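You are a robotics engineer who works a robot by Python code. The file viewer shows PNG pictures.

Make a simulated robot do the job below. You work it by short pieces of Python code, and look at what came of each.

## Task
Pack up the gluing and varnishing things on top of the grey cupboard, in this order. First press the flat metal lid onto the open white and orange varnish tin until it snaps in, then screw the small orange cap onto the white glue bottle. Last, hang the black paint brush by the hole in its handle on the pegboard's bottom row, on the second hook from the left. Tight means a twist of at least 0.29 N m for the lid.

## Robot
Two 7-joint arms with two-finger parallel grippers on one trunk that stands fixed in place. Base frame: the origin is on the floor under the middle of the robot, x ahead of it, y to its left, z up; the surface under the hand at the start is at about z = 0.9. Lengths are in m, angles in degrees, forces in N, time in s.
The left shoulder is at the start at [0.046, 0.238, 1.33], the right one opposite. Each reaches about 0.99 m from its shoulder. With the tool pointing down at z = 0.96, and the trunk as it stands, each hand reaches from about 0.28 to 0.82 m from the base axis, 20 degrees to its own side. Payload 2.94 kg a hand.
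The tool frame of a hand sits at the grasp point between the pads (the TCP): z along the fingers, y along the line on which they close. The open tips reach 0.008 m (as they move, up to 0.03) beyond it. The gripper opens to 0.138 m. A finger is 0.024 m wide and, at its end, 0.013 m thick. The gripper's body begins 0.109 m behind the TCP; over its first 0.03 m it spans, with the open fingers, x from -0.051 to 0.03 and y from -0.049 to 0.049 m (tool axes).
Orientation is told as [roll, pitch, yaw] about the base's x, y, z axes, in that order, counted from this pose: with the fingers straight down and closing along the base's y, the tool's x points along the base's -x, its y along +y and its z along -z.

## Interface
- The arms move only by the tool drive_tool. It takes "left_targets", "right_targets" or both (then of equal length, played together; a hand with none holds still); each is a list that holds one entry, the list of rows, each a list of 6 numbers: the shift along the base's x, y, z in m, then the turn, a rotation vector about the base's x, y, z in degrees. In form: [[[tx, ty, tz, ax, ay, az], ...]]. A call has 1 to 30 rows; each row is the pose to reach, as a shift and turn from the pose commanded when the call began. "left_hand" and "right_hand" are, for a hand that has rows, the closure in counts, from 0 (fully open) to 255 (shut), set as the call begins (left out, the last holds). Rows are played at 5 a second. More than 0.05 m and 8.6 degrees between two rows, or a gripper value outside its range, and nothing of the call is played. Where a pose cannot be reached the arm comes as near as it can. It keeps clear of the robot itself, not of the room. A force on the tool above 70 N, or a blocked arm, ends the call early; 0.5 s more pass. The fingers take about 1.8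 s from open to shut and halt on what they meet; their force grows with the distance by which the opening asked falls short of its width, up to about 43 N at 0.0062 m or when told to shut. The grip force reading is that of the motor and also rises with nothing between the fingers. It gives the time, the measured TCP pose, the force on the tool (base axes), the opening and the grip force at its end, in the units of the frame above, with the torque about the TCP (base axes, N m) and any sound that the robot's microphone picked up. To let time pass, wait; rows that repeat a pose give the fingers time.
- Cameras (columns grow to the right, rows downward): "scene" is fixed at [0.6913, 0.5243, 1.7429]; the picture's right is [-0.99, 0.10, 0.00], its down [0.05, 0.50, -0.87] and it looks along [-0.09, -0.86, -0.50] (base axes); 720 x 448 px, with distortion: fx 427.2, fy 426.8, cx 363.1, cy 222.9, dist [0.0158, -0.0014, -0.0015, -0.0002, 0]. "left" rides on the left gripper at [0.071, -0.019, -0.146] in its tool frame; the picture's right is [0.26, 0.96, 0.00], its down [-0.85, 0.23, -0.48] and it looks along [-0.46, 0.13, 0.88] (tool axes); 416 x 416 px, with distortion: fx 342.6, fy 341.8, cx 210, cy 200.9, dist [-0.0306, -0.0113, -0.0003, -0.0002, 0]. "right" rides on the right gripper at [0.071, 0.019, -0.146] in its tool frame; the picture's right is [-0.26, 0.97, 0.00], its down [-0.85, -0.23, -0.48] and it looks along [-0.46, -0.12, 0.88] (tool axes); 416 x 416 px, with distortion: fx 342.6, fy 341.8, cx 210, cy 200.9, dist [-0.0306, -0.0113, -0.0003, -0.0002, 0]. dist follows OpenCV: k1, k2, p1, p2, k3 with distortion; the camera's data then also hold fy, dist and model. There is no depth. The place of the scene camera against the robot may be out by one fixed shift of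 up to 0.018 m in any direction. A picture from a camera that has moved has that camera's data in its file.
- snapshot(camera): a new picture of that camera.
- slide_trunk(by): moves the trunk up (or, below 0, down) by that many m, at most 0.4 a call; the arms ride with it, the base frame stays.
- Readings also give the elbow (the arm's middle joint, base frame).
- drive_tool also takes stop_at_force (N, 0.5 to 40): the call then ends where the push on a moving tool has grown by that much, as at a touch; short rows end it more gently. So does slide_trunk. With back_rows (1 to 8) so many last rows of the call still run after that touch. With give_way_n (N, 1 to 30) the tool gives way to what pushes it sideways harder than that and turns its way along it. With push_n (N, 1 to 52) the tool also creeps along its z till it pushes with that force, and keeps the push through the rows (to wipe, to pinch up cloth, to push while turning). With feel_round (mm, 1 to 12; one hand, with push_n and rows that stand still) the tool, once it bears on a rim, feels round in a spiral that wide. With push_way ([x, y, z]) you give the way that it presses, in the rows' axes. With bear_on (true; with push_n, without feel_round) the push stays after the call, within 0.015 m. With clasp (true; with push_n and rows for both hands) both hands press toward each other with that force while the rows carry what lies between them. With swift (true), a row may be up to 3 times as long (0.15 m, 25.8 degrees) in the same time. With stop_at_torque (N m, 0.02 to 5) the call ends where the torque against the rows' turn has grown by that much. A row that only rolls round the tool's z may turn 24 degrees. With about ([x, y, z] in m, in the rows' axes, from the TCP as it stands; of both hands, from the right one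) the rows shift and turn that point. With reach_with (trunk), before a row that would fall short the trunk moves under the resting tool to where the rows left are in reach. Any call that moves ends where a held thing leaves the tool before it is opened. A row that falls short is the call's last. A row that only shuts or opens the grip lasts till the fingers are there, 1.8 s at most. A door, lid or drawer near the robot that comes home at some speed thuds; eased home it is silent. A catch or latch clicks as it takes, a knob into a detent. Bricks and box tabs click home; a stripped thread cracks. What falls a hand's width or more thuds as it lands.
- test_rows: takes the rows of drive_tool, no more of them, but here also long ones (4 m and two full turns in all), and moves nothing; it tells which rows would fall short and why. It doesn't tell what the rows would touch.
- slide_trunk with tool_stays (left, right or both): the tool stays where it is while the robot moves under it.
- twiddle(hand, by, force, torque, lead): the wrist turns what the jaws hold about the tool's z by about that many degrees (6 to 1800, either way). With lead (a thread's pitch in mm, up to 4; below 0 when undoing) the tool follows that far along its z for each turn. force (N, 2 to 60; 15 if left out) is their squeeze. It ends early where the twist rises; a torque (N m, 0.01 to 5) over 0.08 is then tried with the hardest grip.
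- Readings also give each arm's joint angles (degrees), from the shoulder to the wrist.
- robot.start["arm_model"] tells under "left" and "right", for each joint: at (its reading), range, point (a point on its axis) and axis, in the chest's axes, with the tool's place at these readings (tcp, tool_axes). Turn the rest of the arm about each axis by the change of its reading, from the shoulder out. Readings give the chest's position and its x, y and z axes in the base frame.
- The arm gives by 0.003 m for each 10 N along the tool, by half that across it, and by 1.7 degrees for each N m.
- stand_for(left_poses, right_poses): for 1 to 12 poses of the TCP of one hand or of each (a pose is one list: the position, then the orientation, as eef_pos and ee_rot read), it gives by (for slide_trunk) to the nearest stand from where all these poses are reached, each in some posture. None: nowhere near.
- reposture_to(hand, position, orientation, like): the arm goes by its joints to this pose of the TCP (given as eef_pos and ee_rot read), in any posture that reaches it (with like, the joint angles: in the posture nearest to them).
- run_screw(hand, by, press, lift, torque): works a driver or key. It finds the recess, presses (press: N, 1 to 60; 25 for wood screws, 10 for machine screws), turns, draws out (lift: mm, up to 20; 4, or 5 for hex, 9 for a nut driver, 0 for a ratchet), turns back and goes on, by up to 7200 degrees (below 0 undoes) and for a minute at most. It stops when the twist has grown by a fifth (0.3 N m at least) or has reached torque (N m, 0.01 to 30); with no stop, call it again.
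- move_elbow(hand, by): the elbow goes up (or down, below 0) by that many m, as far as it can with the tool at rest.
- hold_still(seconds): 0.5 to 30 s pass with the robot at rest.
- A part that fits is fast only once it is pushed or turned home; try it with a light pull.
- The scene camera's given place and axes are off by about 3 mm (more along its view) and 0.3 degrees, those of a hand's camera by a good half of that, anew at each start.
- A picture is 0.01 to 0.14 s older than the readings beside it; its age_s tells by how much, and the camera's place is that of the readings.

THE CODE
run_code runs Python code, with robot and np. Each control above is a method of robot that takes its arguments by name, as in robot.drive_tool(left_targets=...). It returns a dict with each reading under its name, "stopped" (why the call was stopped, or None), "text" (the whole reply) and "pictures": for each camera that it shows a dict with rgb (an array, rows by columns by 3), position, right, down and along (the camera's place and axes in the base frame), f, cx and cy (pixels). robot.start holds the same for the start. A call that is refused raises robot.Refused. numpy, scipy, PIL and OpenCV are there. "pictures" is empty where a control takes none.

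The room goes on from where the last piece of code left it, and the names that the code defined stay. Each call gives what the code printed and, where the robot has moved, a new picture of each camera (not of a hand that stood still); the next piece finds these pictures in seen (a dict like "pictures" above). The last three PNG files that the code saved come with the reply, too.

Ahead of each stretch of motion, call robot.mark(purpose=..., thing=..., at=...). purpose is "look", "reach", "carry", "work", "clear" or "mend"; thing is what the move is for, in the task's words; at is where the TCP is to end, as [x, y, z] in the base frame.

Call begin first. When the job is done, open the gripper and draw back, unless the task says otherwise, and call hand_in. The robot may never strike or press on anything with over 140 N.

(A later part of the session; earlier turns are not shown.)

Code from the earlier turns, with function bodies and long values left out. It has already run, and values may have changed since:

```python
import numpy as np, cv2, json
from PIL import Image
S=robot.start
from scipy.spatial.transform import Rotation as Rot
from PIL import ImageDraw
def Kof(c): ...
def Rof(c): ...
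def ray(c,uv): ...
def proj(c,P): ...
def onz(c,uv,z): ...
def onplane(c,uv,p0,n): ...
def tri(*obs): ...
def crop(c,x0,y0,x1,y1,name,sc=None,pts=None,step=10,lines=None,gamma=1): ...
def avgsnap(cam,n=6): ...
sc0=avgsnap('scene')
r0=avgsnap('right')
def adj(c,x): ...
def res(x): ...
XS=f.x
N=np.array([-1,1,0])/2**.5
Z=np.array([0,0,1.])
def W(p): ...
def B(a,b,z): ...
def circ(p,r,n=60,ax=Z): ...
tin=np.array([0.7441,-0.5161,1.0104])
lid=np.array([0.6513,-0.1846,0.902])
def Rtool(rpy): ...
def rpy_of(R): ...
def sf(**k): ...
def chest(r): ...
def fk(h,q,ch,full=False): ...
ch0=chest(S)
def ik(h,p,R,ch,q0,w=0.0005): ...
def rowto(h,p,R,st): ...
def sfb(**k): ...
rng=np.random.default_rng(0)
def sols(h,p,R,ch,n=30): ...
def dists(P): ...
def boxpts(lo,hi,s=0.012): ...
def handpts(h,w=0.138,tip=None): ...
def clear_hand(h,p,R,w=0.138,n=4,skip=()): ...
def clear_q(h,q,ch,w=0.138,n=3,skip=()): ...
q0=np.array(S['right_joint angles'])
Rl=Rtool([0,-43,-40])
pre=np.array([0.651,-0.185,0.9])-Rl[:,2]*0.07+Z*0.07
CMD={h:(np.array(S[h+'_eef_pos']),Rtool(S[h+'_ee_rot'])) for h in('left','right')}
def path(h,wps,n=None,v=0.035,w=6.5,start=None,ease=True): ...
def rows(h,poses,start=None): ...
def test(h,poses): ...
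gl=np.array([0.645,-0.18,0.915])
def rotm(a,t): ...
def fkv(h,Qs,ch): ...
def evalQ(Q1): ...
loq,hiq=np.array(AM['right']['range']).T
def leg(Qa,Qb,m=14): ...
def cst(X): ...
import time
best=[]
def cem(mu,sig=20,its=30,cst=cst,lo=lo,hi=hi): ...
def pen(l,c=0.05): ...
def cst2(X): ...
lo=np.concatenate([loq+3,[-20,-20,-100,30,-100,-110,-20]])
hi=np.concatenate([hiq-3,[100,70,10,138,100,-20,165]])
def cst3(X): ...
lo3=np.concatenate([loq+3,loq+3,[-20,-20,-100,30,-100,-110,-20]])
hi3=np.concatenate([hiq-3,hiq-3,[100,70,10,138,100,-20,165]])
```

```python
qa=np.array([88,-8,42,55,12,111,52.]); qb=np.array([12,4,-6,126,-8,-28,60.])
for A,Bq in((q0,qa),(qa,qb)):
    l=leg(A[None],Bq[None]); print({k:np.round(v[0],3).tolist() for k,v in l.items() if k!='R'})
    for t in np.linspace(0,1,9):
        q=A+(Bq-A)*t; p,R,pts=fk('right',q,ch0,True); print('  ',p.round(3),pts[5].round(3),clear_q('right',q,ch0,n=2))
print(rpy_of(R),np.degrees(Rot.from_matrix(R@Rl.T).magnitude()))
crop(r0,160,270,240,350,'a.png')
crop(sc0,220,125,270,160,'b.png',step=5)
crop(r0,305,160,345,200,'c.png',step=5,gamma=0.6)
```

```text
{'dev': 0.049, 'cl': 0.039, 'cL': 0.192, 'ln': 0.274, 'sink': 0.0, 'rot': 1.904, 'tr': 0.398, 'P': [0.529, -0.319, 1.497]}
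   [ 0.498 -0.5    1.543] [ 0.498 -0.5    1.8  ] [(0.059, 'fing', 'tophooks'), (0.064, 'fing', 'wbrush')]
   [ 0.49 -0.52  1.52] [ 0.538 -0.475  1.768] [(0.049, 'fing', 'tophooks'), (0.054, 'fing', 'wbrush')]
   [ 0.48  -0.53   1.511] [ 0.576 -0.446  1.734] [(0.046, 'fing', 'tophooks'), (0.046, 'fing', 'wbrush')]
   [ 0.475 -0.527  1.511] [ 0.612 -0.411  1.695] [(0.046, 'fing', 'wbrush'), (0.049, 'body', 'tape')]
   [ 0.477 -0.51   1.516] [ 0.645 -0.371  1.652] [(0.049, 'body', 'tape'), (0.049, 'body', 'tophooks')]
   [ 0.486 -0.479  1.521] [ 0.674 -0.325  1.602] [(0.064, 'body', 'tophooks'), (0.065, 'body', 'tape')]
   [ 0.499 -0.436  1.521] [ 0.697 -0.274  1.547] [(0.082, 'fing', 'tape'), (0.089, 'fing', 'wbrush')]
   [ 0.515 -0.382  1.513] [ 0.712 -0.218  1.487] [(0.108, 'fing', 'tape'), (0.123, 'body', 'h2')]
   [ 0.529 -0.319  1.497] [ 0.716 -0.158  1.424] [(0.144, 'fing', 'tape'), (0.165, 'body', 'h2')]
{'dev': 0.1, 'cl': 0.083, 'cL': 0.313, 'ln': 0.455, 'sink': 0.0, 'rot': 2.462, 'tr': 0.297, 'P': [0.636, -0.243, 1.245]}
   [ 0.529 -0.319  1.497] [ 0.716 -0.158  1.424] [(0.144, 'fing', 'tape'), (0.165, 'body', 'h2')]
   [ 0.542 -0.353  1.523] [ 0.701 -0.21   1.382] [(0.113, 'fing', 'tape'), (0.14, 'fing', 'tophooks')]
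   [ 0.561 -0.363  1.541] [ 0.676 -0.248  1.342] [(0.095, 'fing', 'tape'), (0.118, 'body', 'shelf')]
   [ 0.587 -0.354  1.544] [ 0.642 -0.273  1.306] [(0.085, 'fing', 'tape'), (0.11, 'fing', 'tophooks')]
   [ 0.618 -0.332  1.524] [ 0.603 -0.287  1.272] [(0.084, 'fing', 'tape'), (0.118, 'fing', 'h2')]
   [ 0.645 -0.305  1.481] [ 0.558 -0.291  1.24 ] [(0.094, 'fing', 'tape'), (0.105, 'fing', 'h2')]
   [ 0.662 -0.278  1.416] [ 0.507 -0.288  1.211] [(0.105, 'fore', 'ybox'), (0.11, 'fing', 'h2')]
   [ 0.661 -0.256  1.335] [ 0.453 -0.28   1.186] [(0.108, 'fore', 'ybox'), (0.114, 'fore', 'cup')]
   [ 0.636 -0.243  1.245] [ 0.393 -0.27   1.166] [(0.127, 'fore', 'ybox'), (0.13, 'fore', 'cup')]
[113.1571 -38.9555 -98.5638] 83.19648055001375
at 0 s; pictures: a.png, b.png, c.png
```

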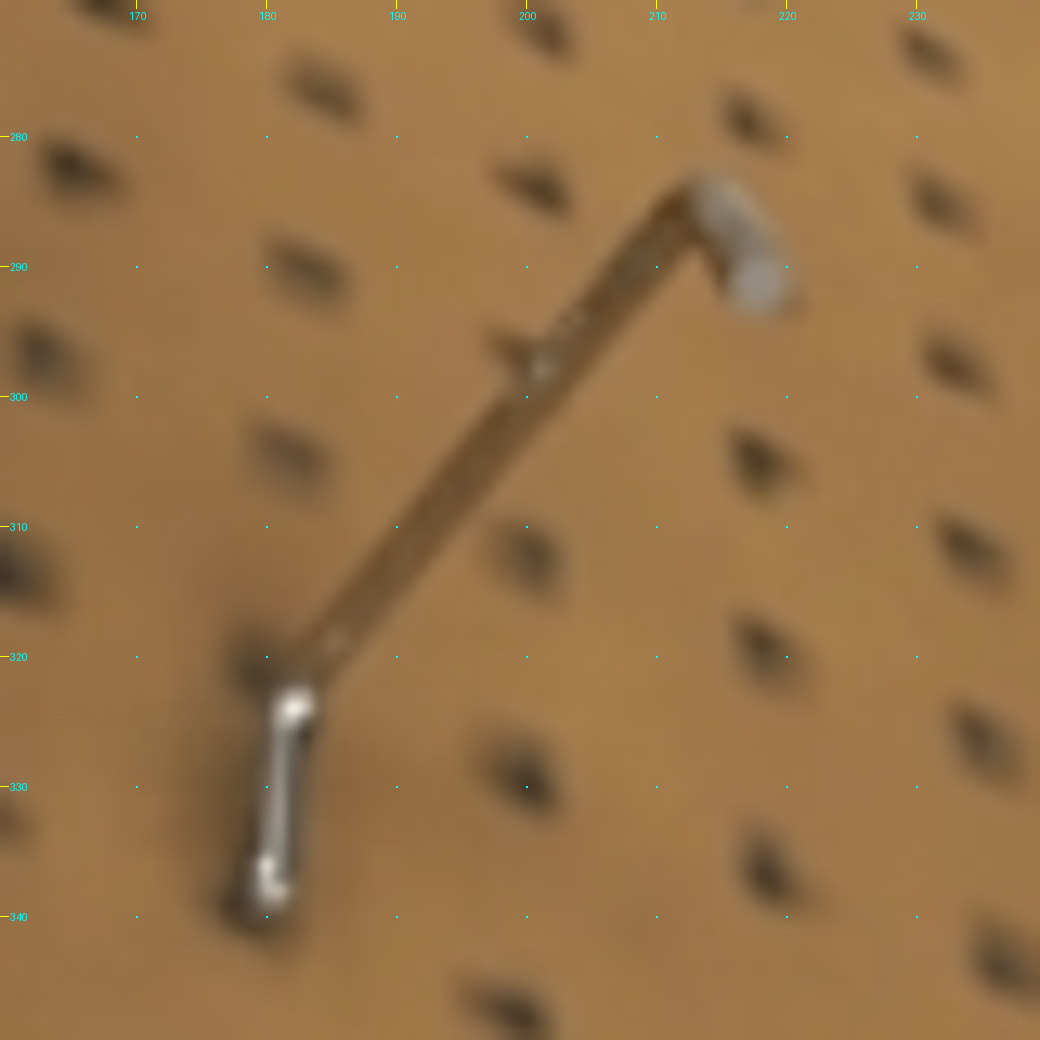

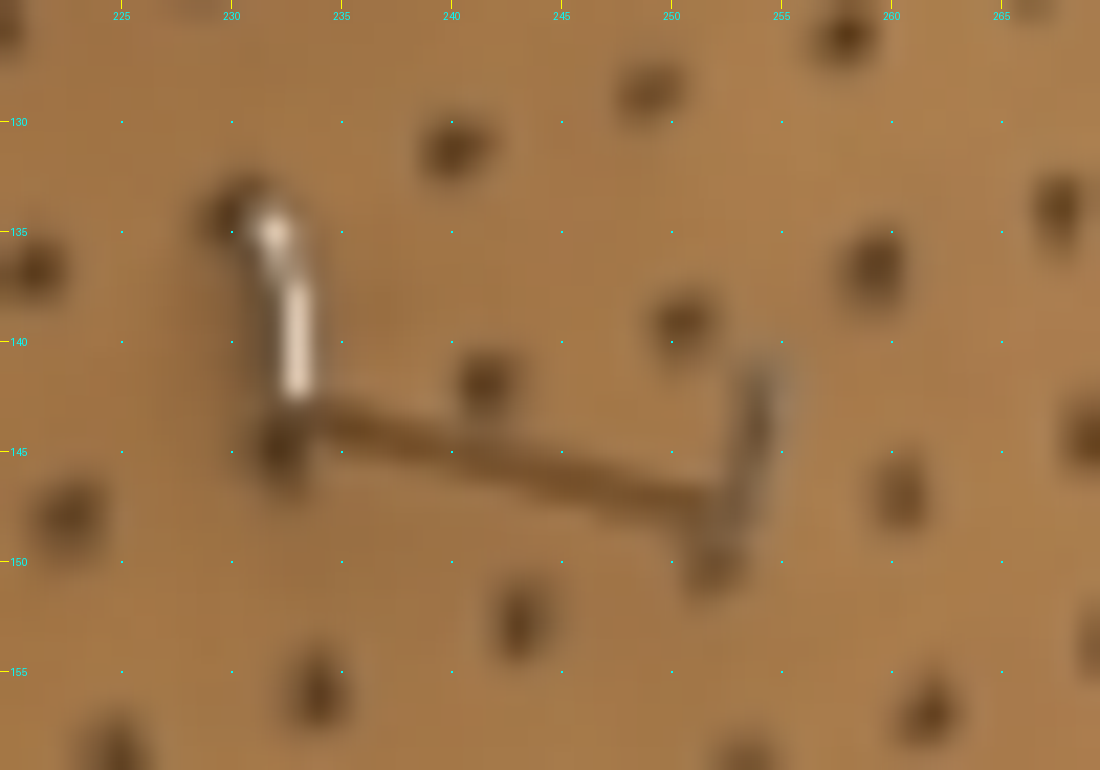

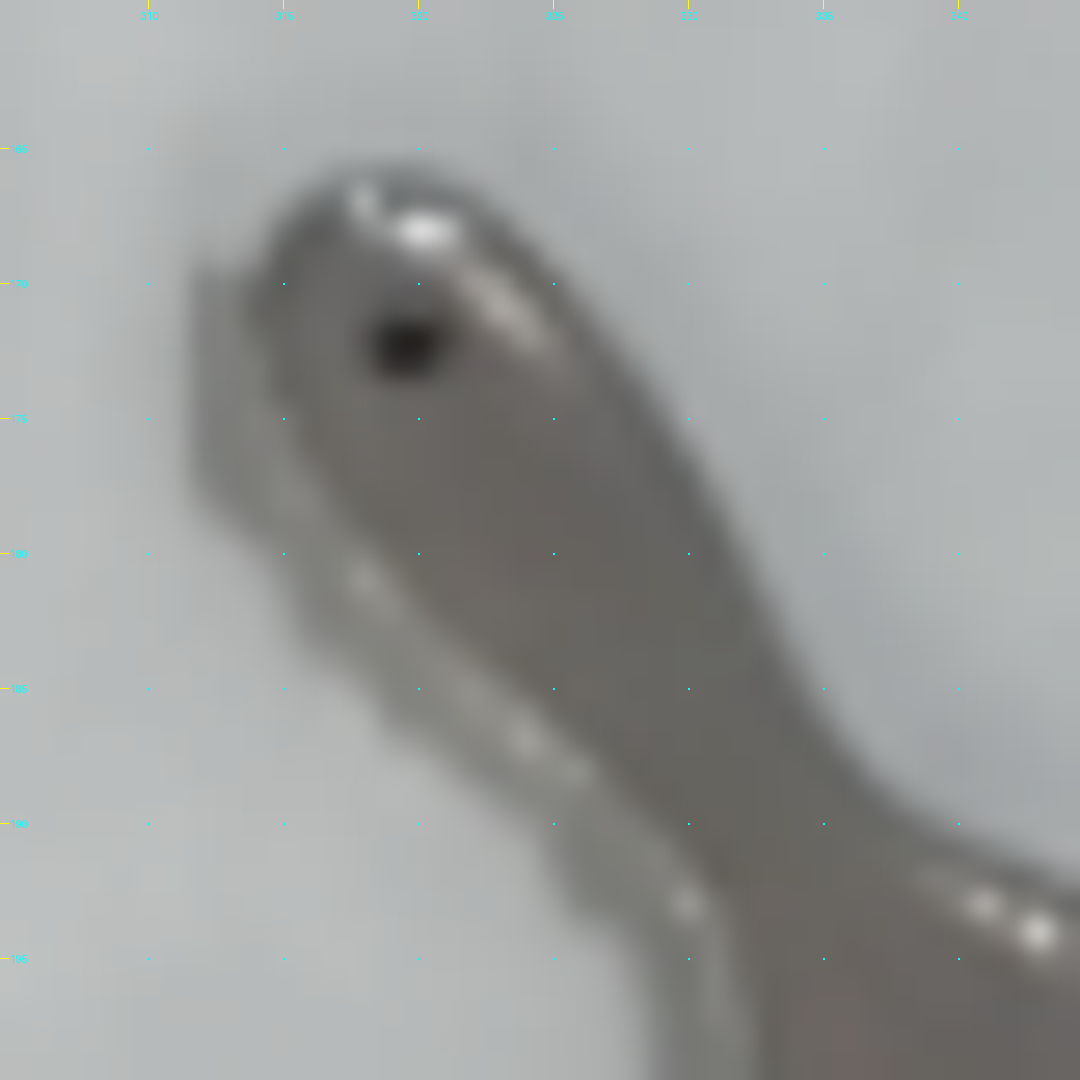

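```python
LAST=dict(S)
def show(r,h=None):
    LAST.update({k:v for k,v in r.items() if k!='pictures'})
    print('\n'.join(l for l in r['text'].split('\n') if not (h and l.startswith('left' if h=='right' else 'right')) and not l.startswith('chest axes')))
def sync(h,r): CMD[h]=(np.array(r[h+'_eef_pos']),Rtool(r[h+'_ee_rot']))
qa=np.array([89,-12,43,54,11,111,48.])
robot.mark(purpose='reach',thing='flat metal lid',at=[0.645,-0.18,0.915])
for q in (qa,qb):
    p,R=fk('right',q,chest(LAST))
    r=robot.reposture_to(hand='right',position=p.tolist(),orientation=rpy_of(R).tolist(),like=q.tolist())
    show(r,'right'); sync('right',r)
    if r['stopped'] or np.abs(np.array(r['right_joint angles'])-q).max()>12: print('halt'); break
```

```text
Traceback (most recent call last):
  File "code20", line 11, in <module>
    r=robot.reposture_to(hand='right',position=p.tolist(),orientation=rpy_of(R).tolist(),like=q.tolist())
Refused: it found no way there; nothing moved
at 0 s; pictures: scene
```

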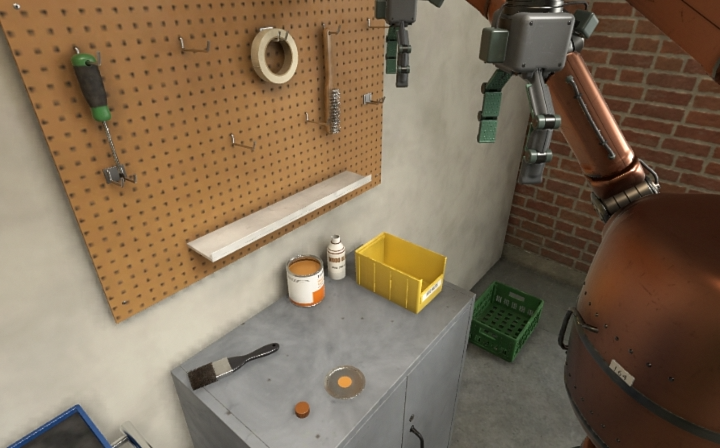

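```python
def pen(l,c=0.05): return 8*(np.maximum(0,l['dev']-0.16)+2*np.maximum(0,c-l['cl'])+np.maximum(0,0.2-l['cL'])+np.maximum(0,l['sink']-0.03)+np.maximum(0,0.28-l['tr']))
def cst2(X):
    Qa,Qb=X[:,:7],X[:,7:]; a=leg(np.tile(q0,(len(X),1)),Qa,10); b=leg(Qa,Qb,10)
    return a['ln']+b['ln']+np.linalg.norm(b['P']-pre,axis=1)+0.3*(a['rot']+b['rot']+Rot.from_matrix(b['R']@Rl.T).magnitude())+pen(a)+pen(b,0.07),a,b
lo=np.concatenate([loq+6,[-10,-15,-100,30,-100,-110,20]]);hi=np.concatenate([hiq-6,[100,70,5,132,100,-20,165]])
lo[6]=124;hi[5]=106
cem([100,5,30,35,55,104,135, 14,0,-5,125,0,-22,80],8,35,cst2,lo,hi)
qa,qb=best[-1][1][:7],best[-1][1][7:]
for A,Bq in((q0,qa),(qa,qb)):
    for t in np.linspace(0,1,9):
        q=A+(Bq-A)*t; p,R,pts=fk('right',q,ch0,True); print('  ',p.round(3),pts[5].round(3),clear_q('right',q,ch0,n=2))
```

```text
[2.9592] [ 98.   5.  18.  16.  45. 106. 124.   6.   4.  -9. 122.   2. -20.  76.]
   {'dev': 0.077, 'cl': 0.045, 'cL': 0.2, 'ln': 0.371, 'sink': 0.0, 'rot': 2.203, 'tr': 0.4, 'P': [0.692, -0.313, 1.538]} [-0.2978 -0.7731  0.5601] [-0.8044  0.5192  0.289 ]
   {'dev': 0.108, 'cl': 0.07, 'cL': 0.28, 'ln': 0.491, 'sink': 0.0, 'rot': 2.356, 'tr': 0.281, 'P': [0.638, -0.208, 1.175]} [0.9383 0.2091 0.2757] [-0.132   0.9528 -0.2736]
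   [ 0.498 -0.5    1.543] [ 0.498 -0.5    1.8  ] [(0.059, 'fing', 'tophooks'), (0.064, 'fing', 'wbrush')]
   [ 0.5   -0.526  1.552] [ 0.525 -0.466  1.801] [(0.05, 'fing', 'tophooks'), (0.06, 'body', 'tophooks')]
   [ 0.506 -0.537  1.569] [ 0.562 -0.421  1.792] [(0.046, 'fing', 'tophooks'), (0.055, 'fing', 'wbrush')]
   [ 0.521 -0.531  1.588] [ 0.605 -0.367  1.767] [(0.047, 'fing', 'tophooks'), (0.049, 'fing', 'wbrush')]
   [ 0.544 -0.51   1.603] [ 0.651 -0.31   1.724] [(0.052, 'fing', 'tophooks'), (0.052, 'fing', 'wbrush')]
   [ 0.577 -0.474  1.609] [ 0.694 -0.253  1.663] [(0.063, 'fing', 'tophooks'), (0.065, 'body', 'tape')]
   [ 0.615 -0.428  1.601] [ 0.731 -0.199  1.585] [(0.072, 'fing', 'tape'), (0.072, 'fing', 'tophooks')]
   [ 0.655 -0.373  1.578] [ 0.757 -0.153  1.494] [(0.085, 'fing', 'tape'), (0.085, 'fing', 'tophooks')]
   [ 0.692 -0.313  1.538] [ 0.769 -0.115  1.394] [(0.106, 'fing', 'tophooks'), (0.117, 'body', 'h2')]
   [ 0.692 -0.313  1.538] [ 0.769 -0.115  1.394] [(0.106, 'fing', 'tophooks'), (0.117, 'body', 'h2')]
   [ 0.734 -0.327  1.528] [ 0.774 -0.156  1.341] [(0.074, 'fing', 'tophooks'), (0.079, 'body', 'h2')]
   [ 0.764 -0.322  1.508] [ 0.76  -0.191  1.287] [(0.067, 'fing', 'tape'), (0.069, 'body', 'h2')]
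   [ 0.78  -0.302  1.474] [ 0.731 -0.217  1.237] [(0.076, 'fing', 'tape'), (0.082, 'body', 'shelf')]
   [ 0.784 -0.273  1.426] [ 0.686 -0.236  1.191] [(0.074, 'body', 'shelf'), (0.096, 'fing', 'h2')]
   [ 0.772 -0.243  1.366] [ 0.628 -0.248  1.153] [(0.088, 'body', 'shelf'), (0.094, 'fing', 'shelf')]
   [ 0.744 -0.22   1.3  ] [ 0.559 -0.255  1.125] [(0.089, 'fore', 'cup'), (0.09, 'fore', 'ybox')]
   [ 0.699 -0.207  1.234] [ 0.481 -0.259  1.108] [(0.09, 'fore', 'ybox'), (0.093, 'fore', 'cup')]
   [ 0.638 -0.208  1.175] [ 0.397 -0.262  1.104] [(0.087, 'body', 'ybox'), (0.103, 'fore', 'ybox')]
at 0 s; pictures: none, as the robot has not moved
```

```python
qa=np.array([98,4,18,17,46,106,126.]); qb=np.array([10,6,-10,121,3,-27,84.])
l=leg(qa[None],qb[None]); print({k:np.round(v[0],3).tolist() for k,v in l.items() if k!='R'})
robot.mark(purpose='reach',thing='flat metal lid',at=[0.645,-0.18,0.915])
for q in (qa,qb):
    p,R=fk('right',q,chest(LAST))
    r=robot.reposture_to(hand='right',position=p.tolist(),orientation=rpy_of(R).tolist(),like=q.tolist())
    show(r,'right'); sync('right',r)
    if r['stopped'] or np.abs(np.array(r['right_joint angles'])-q).max()>8: print('halt'); break
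```

```text
{'dev': 0.114, 'cl': 0.064, 'cL': 0.258, 'ln': 0.513, 'sink': 0.0, 'rot': 2.424, 'tr': 0.302, 'P': [0.659, -0.192, 1.166]}
Traceback (most recent call last):
  File "code22", line 7, in <module>
    r=robot.reposture_to(hand='right',position=p.tolist(),orientation=rpy_of(R).tolist(),like=q.tolist())
Refused: it found no way there; nothing moved
at 0 s; pictures: scene
```

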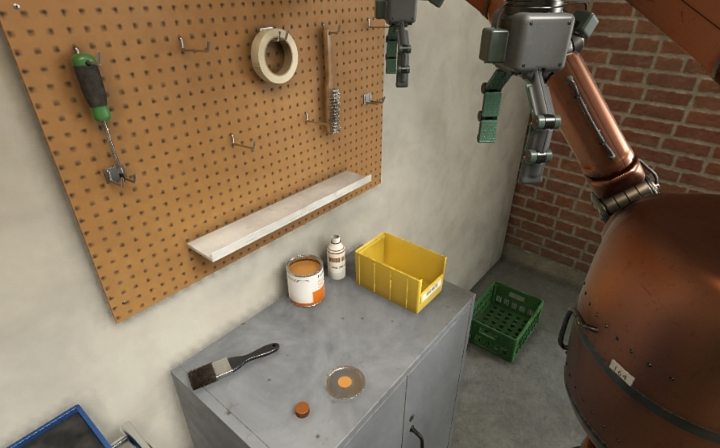

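```python
def jpath(qs,n):
    o=[]
    for A,Bq in zip(qs[:-1],qs[1:]):
        o+=[fk('right',np.array(A)+(np.array(Bq)-np.array(A))*t,ch0) for t in np.linspace(1/n,1,n)]
    return [(p,Rot.from_matrix(R).as_matrix()) for p,R in o]
t0=time.time()
for qs in ([q0,qa,qb],[q0,[89,-12,43,54,11,100,48.],[12,4,-6,126,-8,-28,60.]],[q0,[100,-15,80,100,80,90,140],[15,-10,10,120,80,20,110],[15,10,-20,115,10,-50,100]]):
    ps=jpath(qs,8)+[(pre,Rl),(gl,Rl)]; print(len(ps),test('right',ps))
print(time.time()-t0)
```

```text
18 right hand would fall short: row 12, 17, 18 (row 12: the arm is stretched; short by 0.053 m and 319.0 degrees; another posture of the arm reaches the last pose; with reach_with the robot looks for a place from which the rows are in reach)
18 right hand would fall short: row 12 (row 12: joint 6 at its end (1 is at the shoulder); short by 0.033 m and 306.0 degrees; another posture of the arm reaches the last pose; with reach_with the robot looks for a place from which the rows are in reach)
26 right hand would fall short: row 13, 14, 15, 16, 17, 18, 19, 20, 21, 22, 23, 24, 25, 26 (row 13: joint 2, 7 at its end (1 is at the shoulder); short by 0.013 m and 8.0 degrees; another posture of the arm reaches the last pose; with reach_with the robot looks for a place from which the rows are in reach)
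6.1093549728393555
at 0 s; pictures: scene
```

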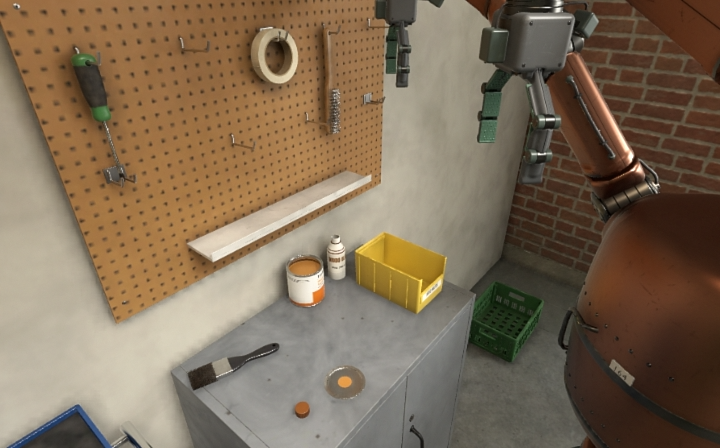

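```python
def rows(h,poses,start=None):
    p0,Rs=start or CMD[h]; out=[]; prev=np.zeros(3)
    for p,R in poses:
        v=np.degrees(Rot.from_matrix(R@Rs.T).as_rotvec()); a=np.linalg.norm(v)
        if a>1e-6: v=min((v*(a+k*360)/a for k in(-1,0,1)),key=lambda x:np.linalg.norm(x-prev))
        prev=v; out.append([*map(float,np.array(p)-p0),*map(float,v)])
    return [out]
def steps(h,ps):
    P=[CMD[h]]+list(ps); 
    d=[np.linalg.norm(np.array(a[0])-b[0]) for a,b in zip(P[:-1],P[1:])]; w=[np.degrees(Rot.from_matrix(a[1]@b[1].T).magnitude()) for a,b in zip(P[:-1],P[1:])]
    return dict(n=len(ps),len=round(sum(d),3),rot=round(sum(w)),maxd=round(max(d),3),maxw=round(max(w),1))
def pclear(h,ps,w=0.138,skip=()): return min((clear_hand(h,np.array(p),R,w,1,skip)[0],i) for i,(p,R) in enumerate(ps))
Rs=CMD['right'][1]; v=Rot.from_matrix(Rl@Rs.T).as_rotvec(); vl=v*(1-2*np.pi/np.linalg.norm(v)); print(np.degrees(vl))
cands={}
for nm,qs in dict(A=[q0,qa,qb],B=[q0,[89,-12,43,54,11,100,48.],[12,4,-6,126,-8,-28,60.]],C=[q0,[89,-12,43,54,11,100,48.],[20,0,-6,115,-8,-28,30.]]).items():
    ps=path('right',jpath(qs,4)+[(pre,Rl)],n=29,v=0.05,w=10); cands[nm]=ps
for nm,m in dict(D=[(0.5,-0.36,1.42),(0.55,-0.3,1.28)],E=[(0.53,-0.33,1.48),(0.65,-0.33,1.38)]).items():
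    cands[nm]=path('right',[(m[0],Rot.from_rotvec(vl/3).as_matrix()@Rs),(m[1],Rot.from_rotvec(vl*2/3).as_matrix()@Rs),(pre,Rl)],n=29,v=0.05,w=10)
for nm,ps in cands.items(): print(nm,steps('right',ps),pclear('right',ps),test('right',ps+[(gl,Rl)]))
```

```text
[ 77.9066 214.0465 198.2846]
A {'n': 29, 'len': np.float64(1.04), 'rot': 357, 'maxd': np.float64(0.076), 'maxw': np.float64(13.1)} ((0.047, 'fing', 'tophooks'), 2) every row is in reach
B {'n': 29, 'len': np.float64(0.955), 'rot': 335, 'maxd': np.float64(0.078), 'maxw': np.float64(12.3)} ((0.037, 'fing', 'wbrush'), 3) right hand would fall short: row 20, 21, 22, 23, 24, 25, 26, 27, 28, 29, 30 (row 20: joint 2, 3 at its end (1 is at the shoulder); short by 0.033 m and 6.0 degrees; another posture of the arm reaches the last pose; with reach_with the robot looks for a place from which the rows are in reach)
C {'n': 29, 'len': np.float64(0.994), 'rot': 336, 'maxd': np.float64(0.078), 'maxw': np.float64(12.3)} ((0.037, 'fing', 'wbrush'), 3) right hand would fall short: row 20, 21, 22, 23, 24, 25, 26, 27, 28, 29, 30 (row 20: joint 2, 3 at its end (1 is at the shoulder); short by 0.008 m and 2.0 degrees; another posture of the arm reaches the last pose; with reach_with the robot looks for a place from which the rows are in reach)
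D {'n': 29, 'len': np.float64(0.653), 'rot': 302, 'maxd': np.float64(0.039), 'maxw': np.float64(11.0)} ((0.004, 'body', 'tape'), 6) right hand would fall short: row 2, 3, 4, 5, 6, 7, 8, 9, 10, 11, 12, 13, 14, 15, 16, 17, 18, 19, 20, 21, 22, 23, 24, 25, 26, 27, 28, 29, 30 (row 2: joint 6 at its end (1 is at the shoulder); short by 0.017 m and 8.0 degrees; another posture of the arm reaches the last pose; with reach_with the robot looks for a place from which the rows are in reach)
E {'n': 29, 'len': np.float64(0.756), 'rot': 302, 'maxd': np.float64(0.058), 'maxw': np.float64(11.0)} ((0.023, 'body', 'tophooks'), 7) right hand would fall short: row 2, 3, 4, 5, 6, 7, 8, 9, 10, 11, 12, 13, 14, 15, 16, 17, 18, 19, 20, 21, 22, 23, 24, 25, 26, 27, 28, 29, 30 (row 2: joint 6 at its end (1 is at the shoulder); short by 0.023 m and 9.0 degrees; another posture of the arm reaches the last pose; with reach_with the robot looks for a place from which the rows are in reach)
at 0 s; pictures: scene
```

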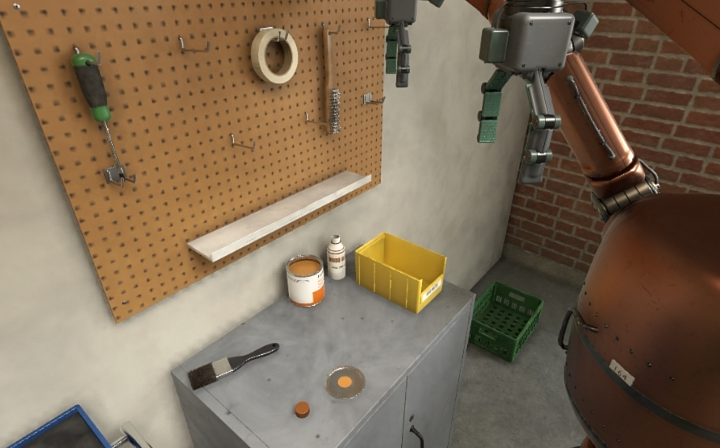

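```python
def rz(R,deg): return R@Rot.from_euler('z',deg,degrees=True).as_matrix()
def mk(qa,qb,n=24): return path('right',jpath([q0,qa,qb],4)[:-1]+[(pre,Rl)],n=n,v=0.05,w=10)
for nm,(a_,b_) in dict(A=(qa,qb),F=([92,-4,22,20,46,108,120],[10,6,-10,115,3,-27,70]),G=([85,-6,25,22,50,108,120],[15,6,-10,105,3,-27,60]),H=([90,-8,25,25,40,108,100],[15,8,-15,110,-10,-20,60])).items():
    ps=mk(a_,b_)
    print(nm,steps('right',ps),pclear('right',ps))
    print('   ',test('right',ps+[(pre,rz(Rl,d)) for d in(30,60,90,120,150,180)])[:150])
```

```text
A {'n': 24, 'len': np.float64(1.031), 'rot': 357, 'maxd': np.float64(0.095), 'maxw': np.float64(16.0)} ((0.047, 'fing', 'tophooks'), 1)
    right hand would fall short: row 26, 27, 28, 29, 30 (row 26: joint 6, 7 at its end (1 is at the shoulder); short by 0.002 m and 4.0 degrees; another p
F {'n': 24, 'len': np.float64(0.99), 'rot': 352, 'maxd': np.float64(0.099), 'maxw': np.float64(15.9)} ((0.045, 'fing', 'tophooks'), 2)
    right hand would fall short: row 29, 30 (row 29: the arm would meet the robot's body; short by 0.0 m and 32.0 degrees; another posture of the arm reac
G {'n': 24, 'len': np.float64(1.004), 'rot': 349, 'maxd': np.float64(0.1), 'maxw': np.float64(15.9)} ((0.032, 'fing', 'wbrush'), 3)
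    right hand would fall short: row 29, 30 (row 29: the arm would meet the robot's body; short by 0.0 m and 32.0 degrees; another posture of the arm reac
H {'n': 24, 'len': np.float64(1.003), 'rot': 347, 'maxd': np.float64(0.097), 'maxw': np.float64(15.7)} ((0.042, 'fing', 'tophooks'), 2)
    right hand would fall short: row 29, 30 (row 29: the arm would meet the robot's body; short by 0.0 m and 32.0 degrees; another posture of the arm reac
at 0 s; pictures: scene
```

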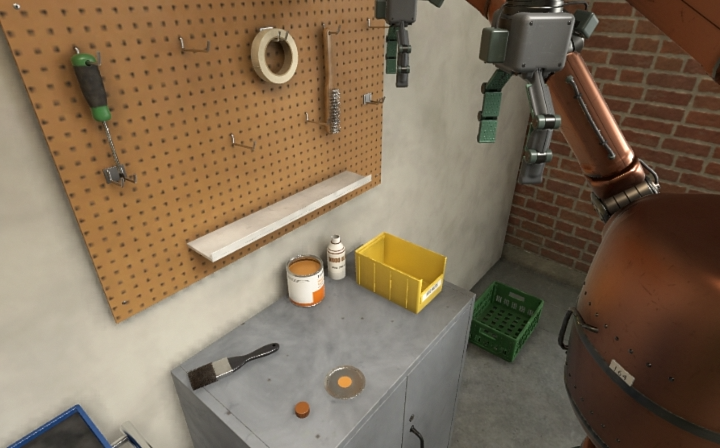

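```python
def drive(h,ps,grip=None,quiet=False,**k):
    a={h+'_targets':rows(h,ps)}
    if grip is not None: a[h+'_hand']=int(grip)
    r=robot.drive_tool(**a,**k)
    if r['stopped'] or 'push_n' in k or 'give_way_n' in k: sync(h,r)
    else: CMD[h]=(np.array(ps[-1][0],float),ps[-1][1])
    if quiet: LAST.update({k:v for k,v in r.items() if k!='pictures'})
    else: show(r,h)
    e=np.array(r[h+'_eef_pos'])-ps[-1][0]; print('err mm',(e*1000).round(1),'deg',round(np.degrees(Rot.from_matrix(Rtool(r[h+'_ee_rot'])@ps[-1][1].T).magnitude()),2),'stopped',r['stopped'])
    return r
qa=np.array([92,-4,22,20,46,106,120.]);qb=np.array([10,6,-10,115,3,-27,70.])
wp=jpath([q0,qa],5)+jpath([qa,qb],10)[:3]
wp=[(p+N*0.008,R) for p,R in wp]
ps=path('right',wp,n=28,v=0.045,w=8)
print(steps('right',ps),pclear('right',ps)); t=test('right',ps); print(t)
pre=np.array([0.628,-0.166,0.975]); Rpre=Rtool([0,-48,-40])
full=path('right',wp+jpath([qa,qb],10)[3:8]+[(pre,Rpre)],n=29,v=0.05,w=10)
print(test('right',full+[(gl,Rl)]),pclear('right',full[:-3]))
if t.startswith('every'):
    robot.mark(purpose='reach',thing='flat metal lid',at=[0.645,-0.18,0.915])
    r=drive('right',ps,grip=37)
```

```text
{'n': 28, 'len': np.float64(0.497), 'rot': 164, 'maxd': np.float64(0.045), 'maxw': np.float64(6.3)} ((0.052, 'fing', 'tophooks'), 7)
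every row is in reach
every row is in reach ((0.051, 'fing', 'tophooks'), 4)
time: 6.8
right_eef_pos: [0.7877, -0.2805, 1.4333]
right_ee_rot: [-169.4, 31.0, -47.7]
right_wrist_force: [0.1, -0.2, 0.7]
right_moment: [-0.02, 0.01, 0.01]
right_grip_width: 0.118
right_finger_force: 0.0
right_joint angles: [78.5, -11.9, 53.6, 41.5, -10.2, 67.4, 121.9]
right_elbow: [0.3862, -0.1054, 1.2066]
right joints allow a turn about the tool's z of: [70.0, -300.0]
trunk travel left (down, up): [-0.466, 0.269]
chest position: [0.0107, 0.0009, 1.2942]
err mm [-1.2 -1.1  0.3] deg 0.39 stopped None
at 7 s; pictures: scene, right
```

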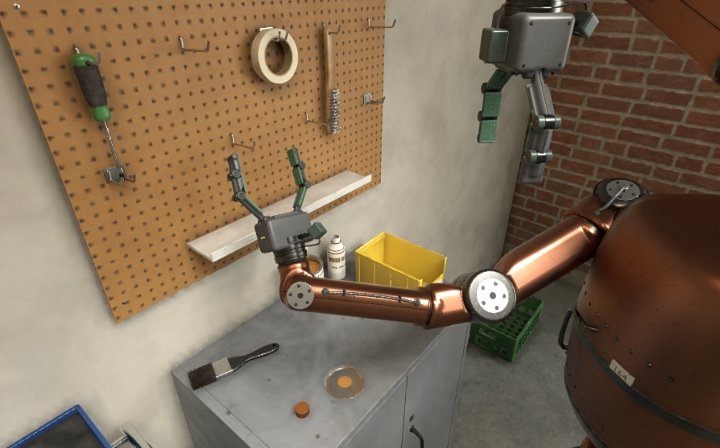

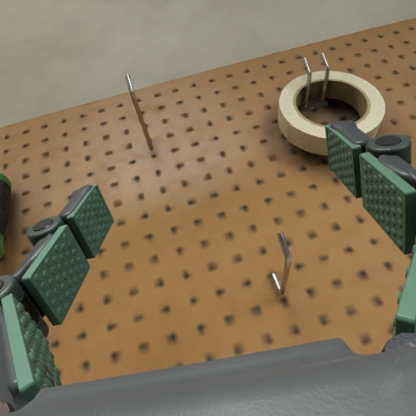

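```python
r1=avgsnap('right'); sc1=adj(avgsnap('scene'),XS); st1=dict(LAST)
crop(r1,255,220,315,305,'a.png',step=5)
crop(sc1,215,135,345,315,'b.png')
qn=np.array(LAST['right_joint angles'])
opts={}
opts['a']=jpath([qa,qb],10)[3:8]
opts['b']=jpath([qn,[20,0,-5,100,0,-25,60]],6)[:5]
opts['c']=jpath([qn,[30,0,-5,80,0,-25,60]],6)[:5]
opts['d']=jpath([qn,[30,0,-5,80,0,-25,40]],6)[:4]
opts['e']=jpath([qn,[30,5,-20,80,0,-25,70]],6)[:5]
for k,w_ in opts.items():
    ps=path('right',w_+[(pre,Rpre)],n=26,v=0.045,w=8)
    print(k,steps('right',ps),pclear('right',ps,0.118),test('right',ps+[(pre,rz(Rpre,d)) for d in(45,90,135,180)])[:130])
```

```text
a {'n': 26, 'len': np.float64(0.527), 'rot': 187, 'maxd': np.float64(0.033), 'maxw': np.float64(7.7)} ((0.059, 'fing', 'cup'), 23) right hand would fall short: row 29, 30 (row 29: the arm would meet the robot's body; short by 0.0 m and 21.0 degrees; another pos
b {'n': 26, 'len': np.float64(0.595), 'rot': 189, 'maxd': np.float64(0.039), 'maxw': np.float64(7.8)} ((-0.012, 'fing', 'shelf'), 8) right hand would fall short: row 29, 30 (row 29: the arm would meet the robot's body; short by 0.0 m and 21.0 degrees; another pos
c {'n': 26, 'len': np.float64(0.675), 'rot': 188, 'maxd': np.float64(0.042), 'maxw': np.float64(7.7)} ((-0.011, 'fing', 'shelf'), 8) right hand would fall short: row 29, 30 (row 29: the arm would meet the robot's body; short by 0.0 m and 21.0 degrees; another pos
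d {'n': 26, 'len': np.float64(0.647), 'rot': 189, 'maxd': np.float64(0.039), 'maxw': np.float64(7.8)} ((-0.013, 'fing', 'shelf'), 9) right hand would fall short: row 29, 30 (row 29: the arm would meet the robot's body; short by 0.0 m and 21.0 degrees; another pos
e {'n': 26, 'len': np.float64(0.706), 'rot': 189, 'maxd': np.float64(0.051), 'maxw': np.float64(7.8)} ((0.03, 'fing', 'shelf'), 7) right hand would fall short: row 29, 30 (row 29: the arm would meet the robot's body; short by 0.0 m and 21.0 degrees; another pos
at 7 s; pictures: scene, a.png, b.png
```

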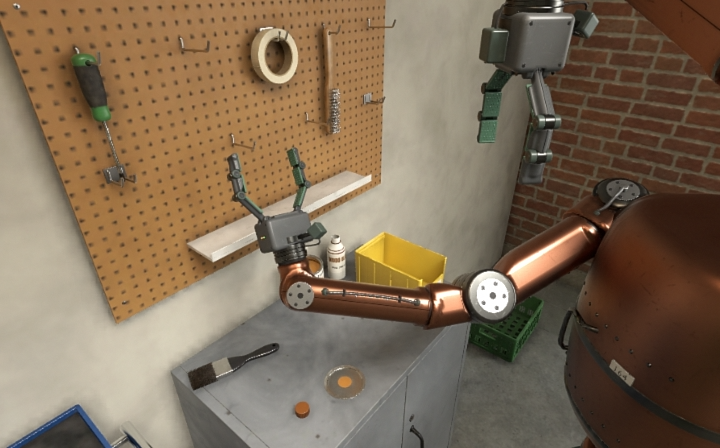

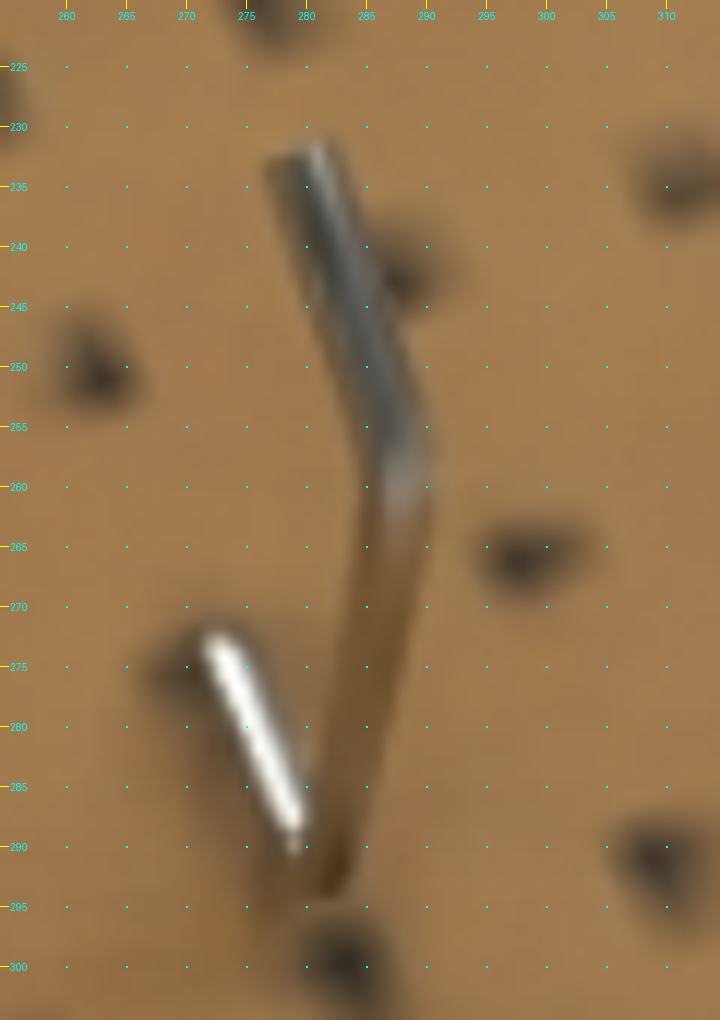

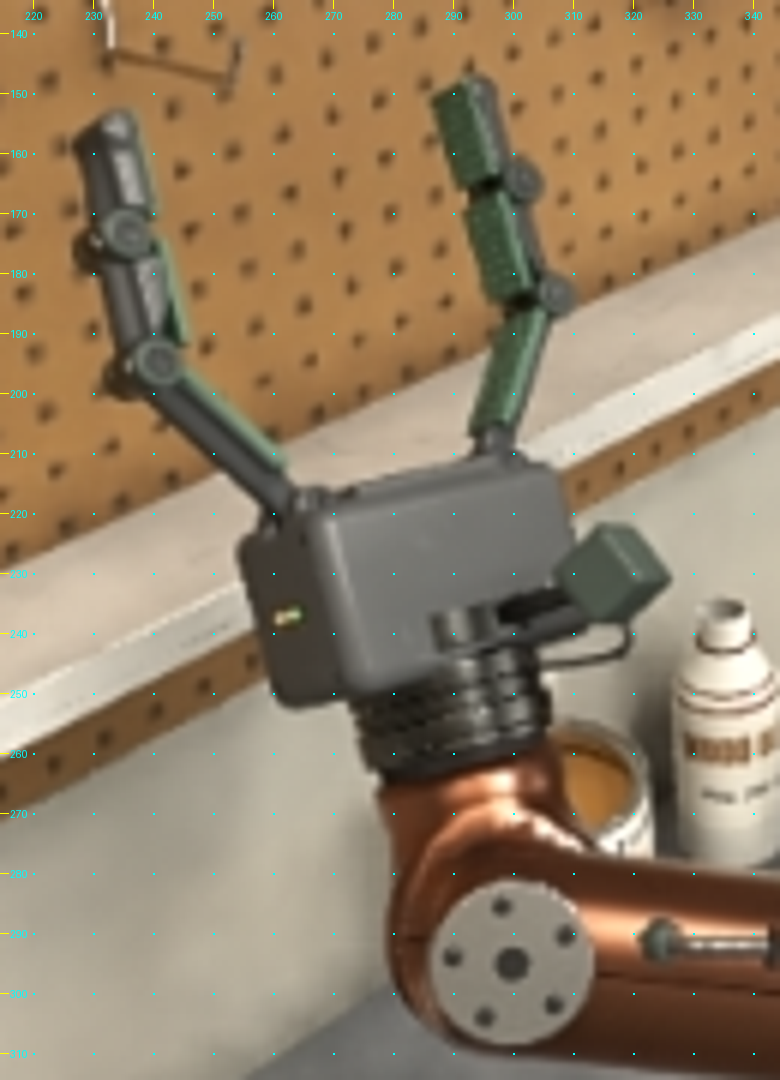

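```python
ps=path('right',opts['a']+[(pre,Rpre)],n=26,v=0.045,w=8)
t=test('right',ps+[(gl,Rl)]); print(t)
if t.startswith('every'):
    r=drive('right',ps)
    r2=avgsnap('right'); st2=dict(LAST); sc2=adj(avgsnap('scene'),XS)
    crop(r2,0,0,416,416,'a.png',step=20,sc=3,lines=[proj(r2,L) for L in [circ([0.6513,-0.1846,0.901],0.049),circ(tin,0.0535)]])
```

```text
every row is in reach
time: 13.5
right_eef_pos: [0.6266, -0.1666, 0.9754]
right_ee_rot: [-0.4, -47.8, -39.8]
right_wrist_force: [-0.6, -0.8, 0.8]
right_moment: [-0.01, -0.01, 0.03]
right_grip_width: 0.118
right_finger_force: 0.0
right_joint angles: [49.3, 28.4, -62.9, 104.6, 8.9, -113.5, 104.2]
right_elbow: [0.3344, -0.3584, 1.0822]
right joints allow a turn about the tool's z of: [110.0, -330.0]
trunk travel left (down, up): [-0.466, 0.269]
chest position: [0.0107, 0.0008, 1.294]
err mm [-1.4 -0.6  0.4] deg 0.35 stopped None
at 13 s; pictures: scene, right, a.png
```

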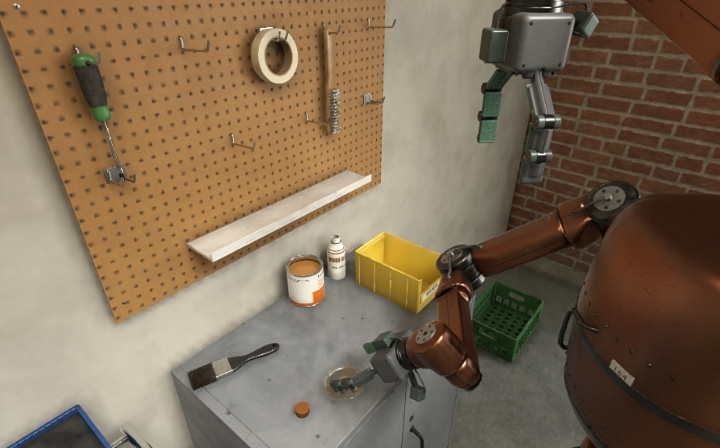

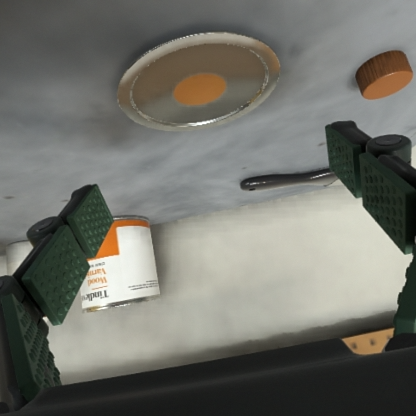

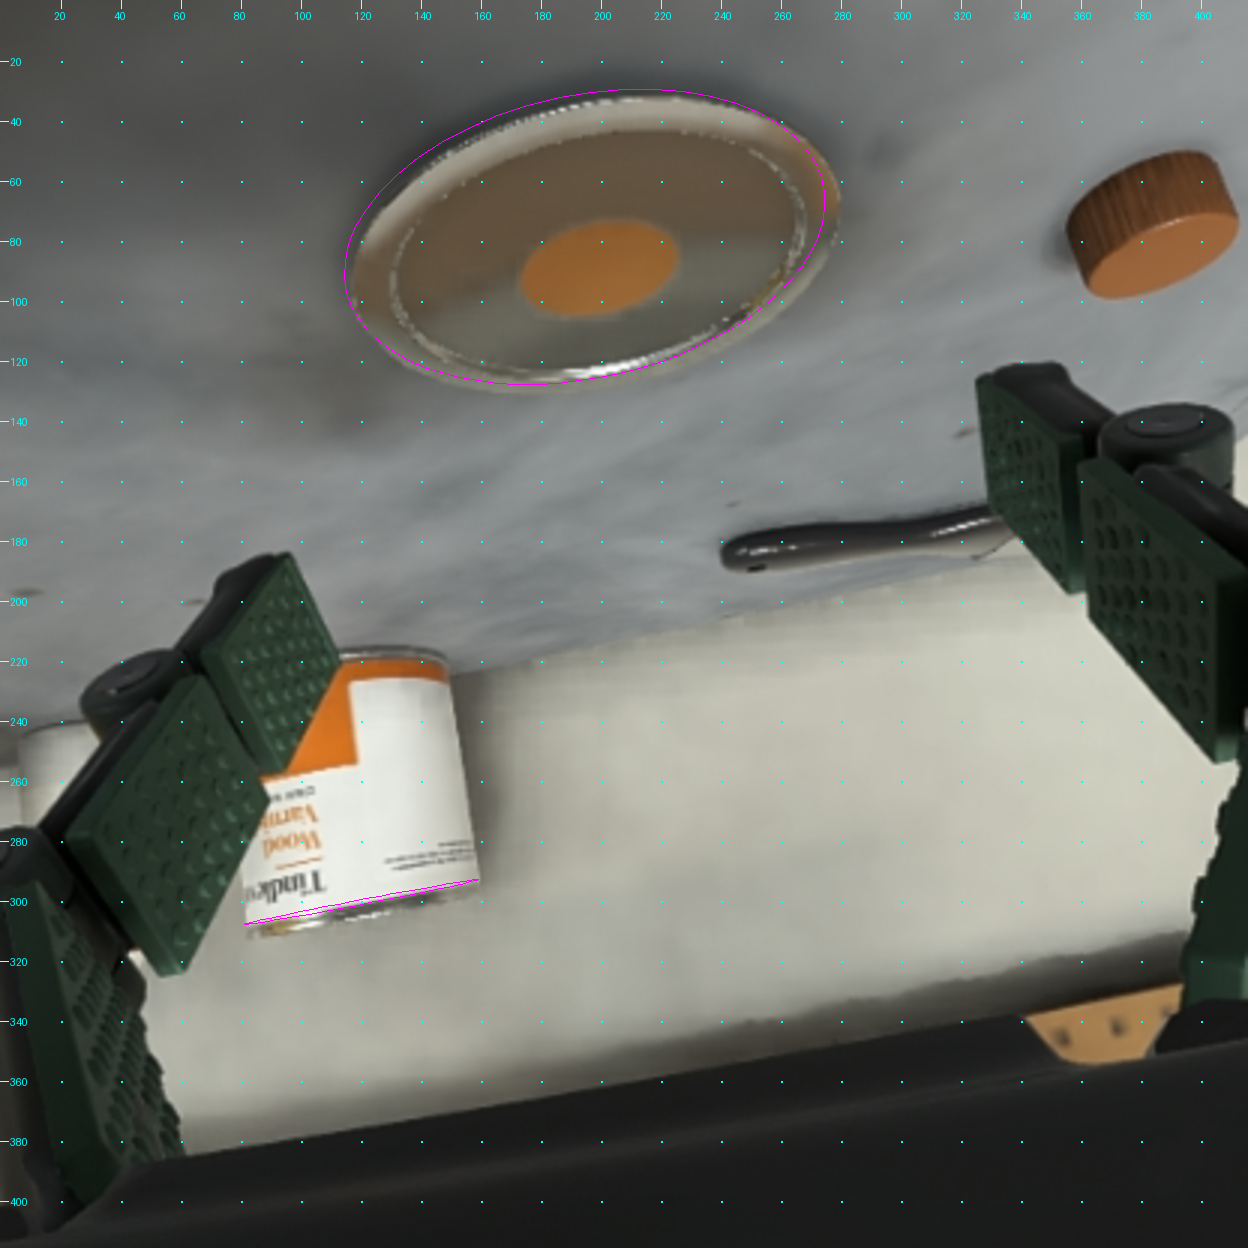

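```python
def virt(c,target,span,size=1000,up=Z,asp=1.0):
    o=np.array(c['position']); a=np.array(target)-o; D=np.linalg.norm(a); a/=D
    r=np.cross(a,up); r/=np.linalg.norm(r); d=np.cross(a,r); f=size*D/span; H=int(size*asp)
    v=dict(position=o,right=r,down=d,along=a,f=f,fy=f,cx=size/2,cy=H/2,dist=np.zeros(5))
    uu,vv=np.meshgrid(np.arange(size),np.arange(H)); dirs=((uu-v['cx'])/f)[...,None]*r+((vv-v['cy'])/f)[...,None]*d+a
    q=dirs@Rof(c).T; x=q[...,0]/q[...,2]; y=q[...,1]/q[...,2]; k1,k2,p1,p2,k3=c['dist']; r2_=x*x+y*y; g=1+k1*r2_+k2*r2_**2
    mx=(x*g+2*p1*x*y+p2*(r2_+2*x*x))*c['f']+c['cx']; my=(y*g+p1*(r2_+2*y*y)+2*p2*x*y)*c['fy']+c['cy']
    v['rgb']=cv2.remap(c['rgb'],mx.astype(np.float32),my.astype(np.float32),cv2.INTER_CUBIC); v['src']=c; return v
def vshow(v,name,L3=(),pts=(),gamma=1,step=100):
    rgb=np.clip(255*(v['rgb']/255.)**gamma,0,255).astype(np.uint8); im=Image.fromarray(rgb); d=ImageDraw.Draw(im); H,Wd=rgb.shape[:2]
    for x in range(0,Wd,step//2):
        for y in range(0,H,step//2): d.point([(x,y),(x+1,y),(x,y+1),(x+1,y+1)],fill=(0,255,255))
    for x in range(step,Wd,step): d.text((x-8,4),str(x),fill=(0,255,255))
    for y in range(step,H,step): d.text((4,y-5),str(y),fill=(0,255,255))
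    for L in L3:
        uv=proj(v,L); d.line([tuple(p) for p in uv],fill=(255,0,255))
    for p in pts:
        X,Y=proj(v,p); d.ellipse([X-3,Y-3,X+3,Y+3],outline=(255,0,0))
    im.save(name); return v
def src(v,uv): o,d=ray(v,uv); return proj(v['src'],o+d)
va=vshow(virt(r2,lid,0.13,1200,asp=0.65),'a.png',gamma=0.8)
vb=vshow(virt(r2,tin-Z*0.055,0.17,1000),'b.png')
vc=vshow(virt(r2,[0.87,-0.26,0.9],0.16,1200,asp=0.5),'c.png',gamma=0.8)
```

```text
at 13 s; pictures: a.png, b.png, c.png
```

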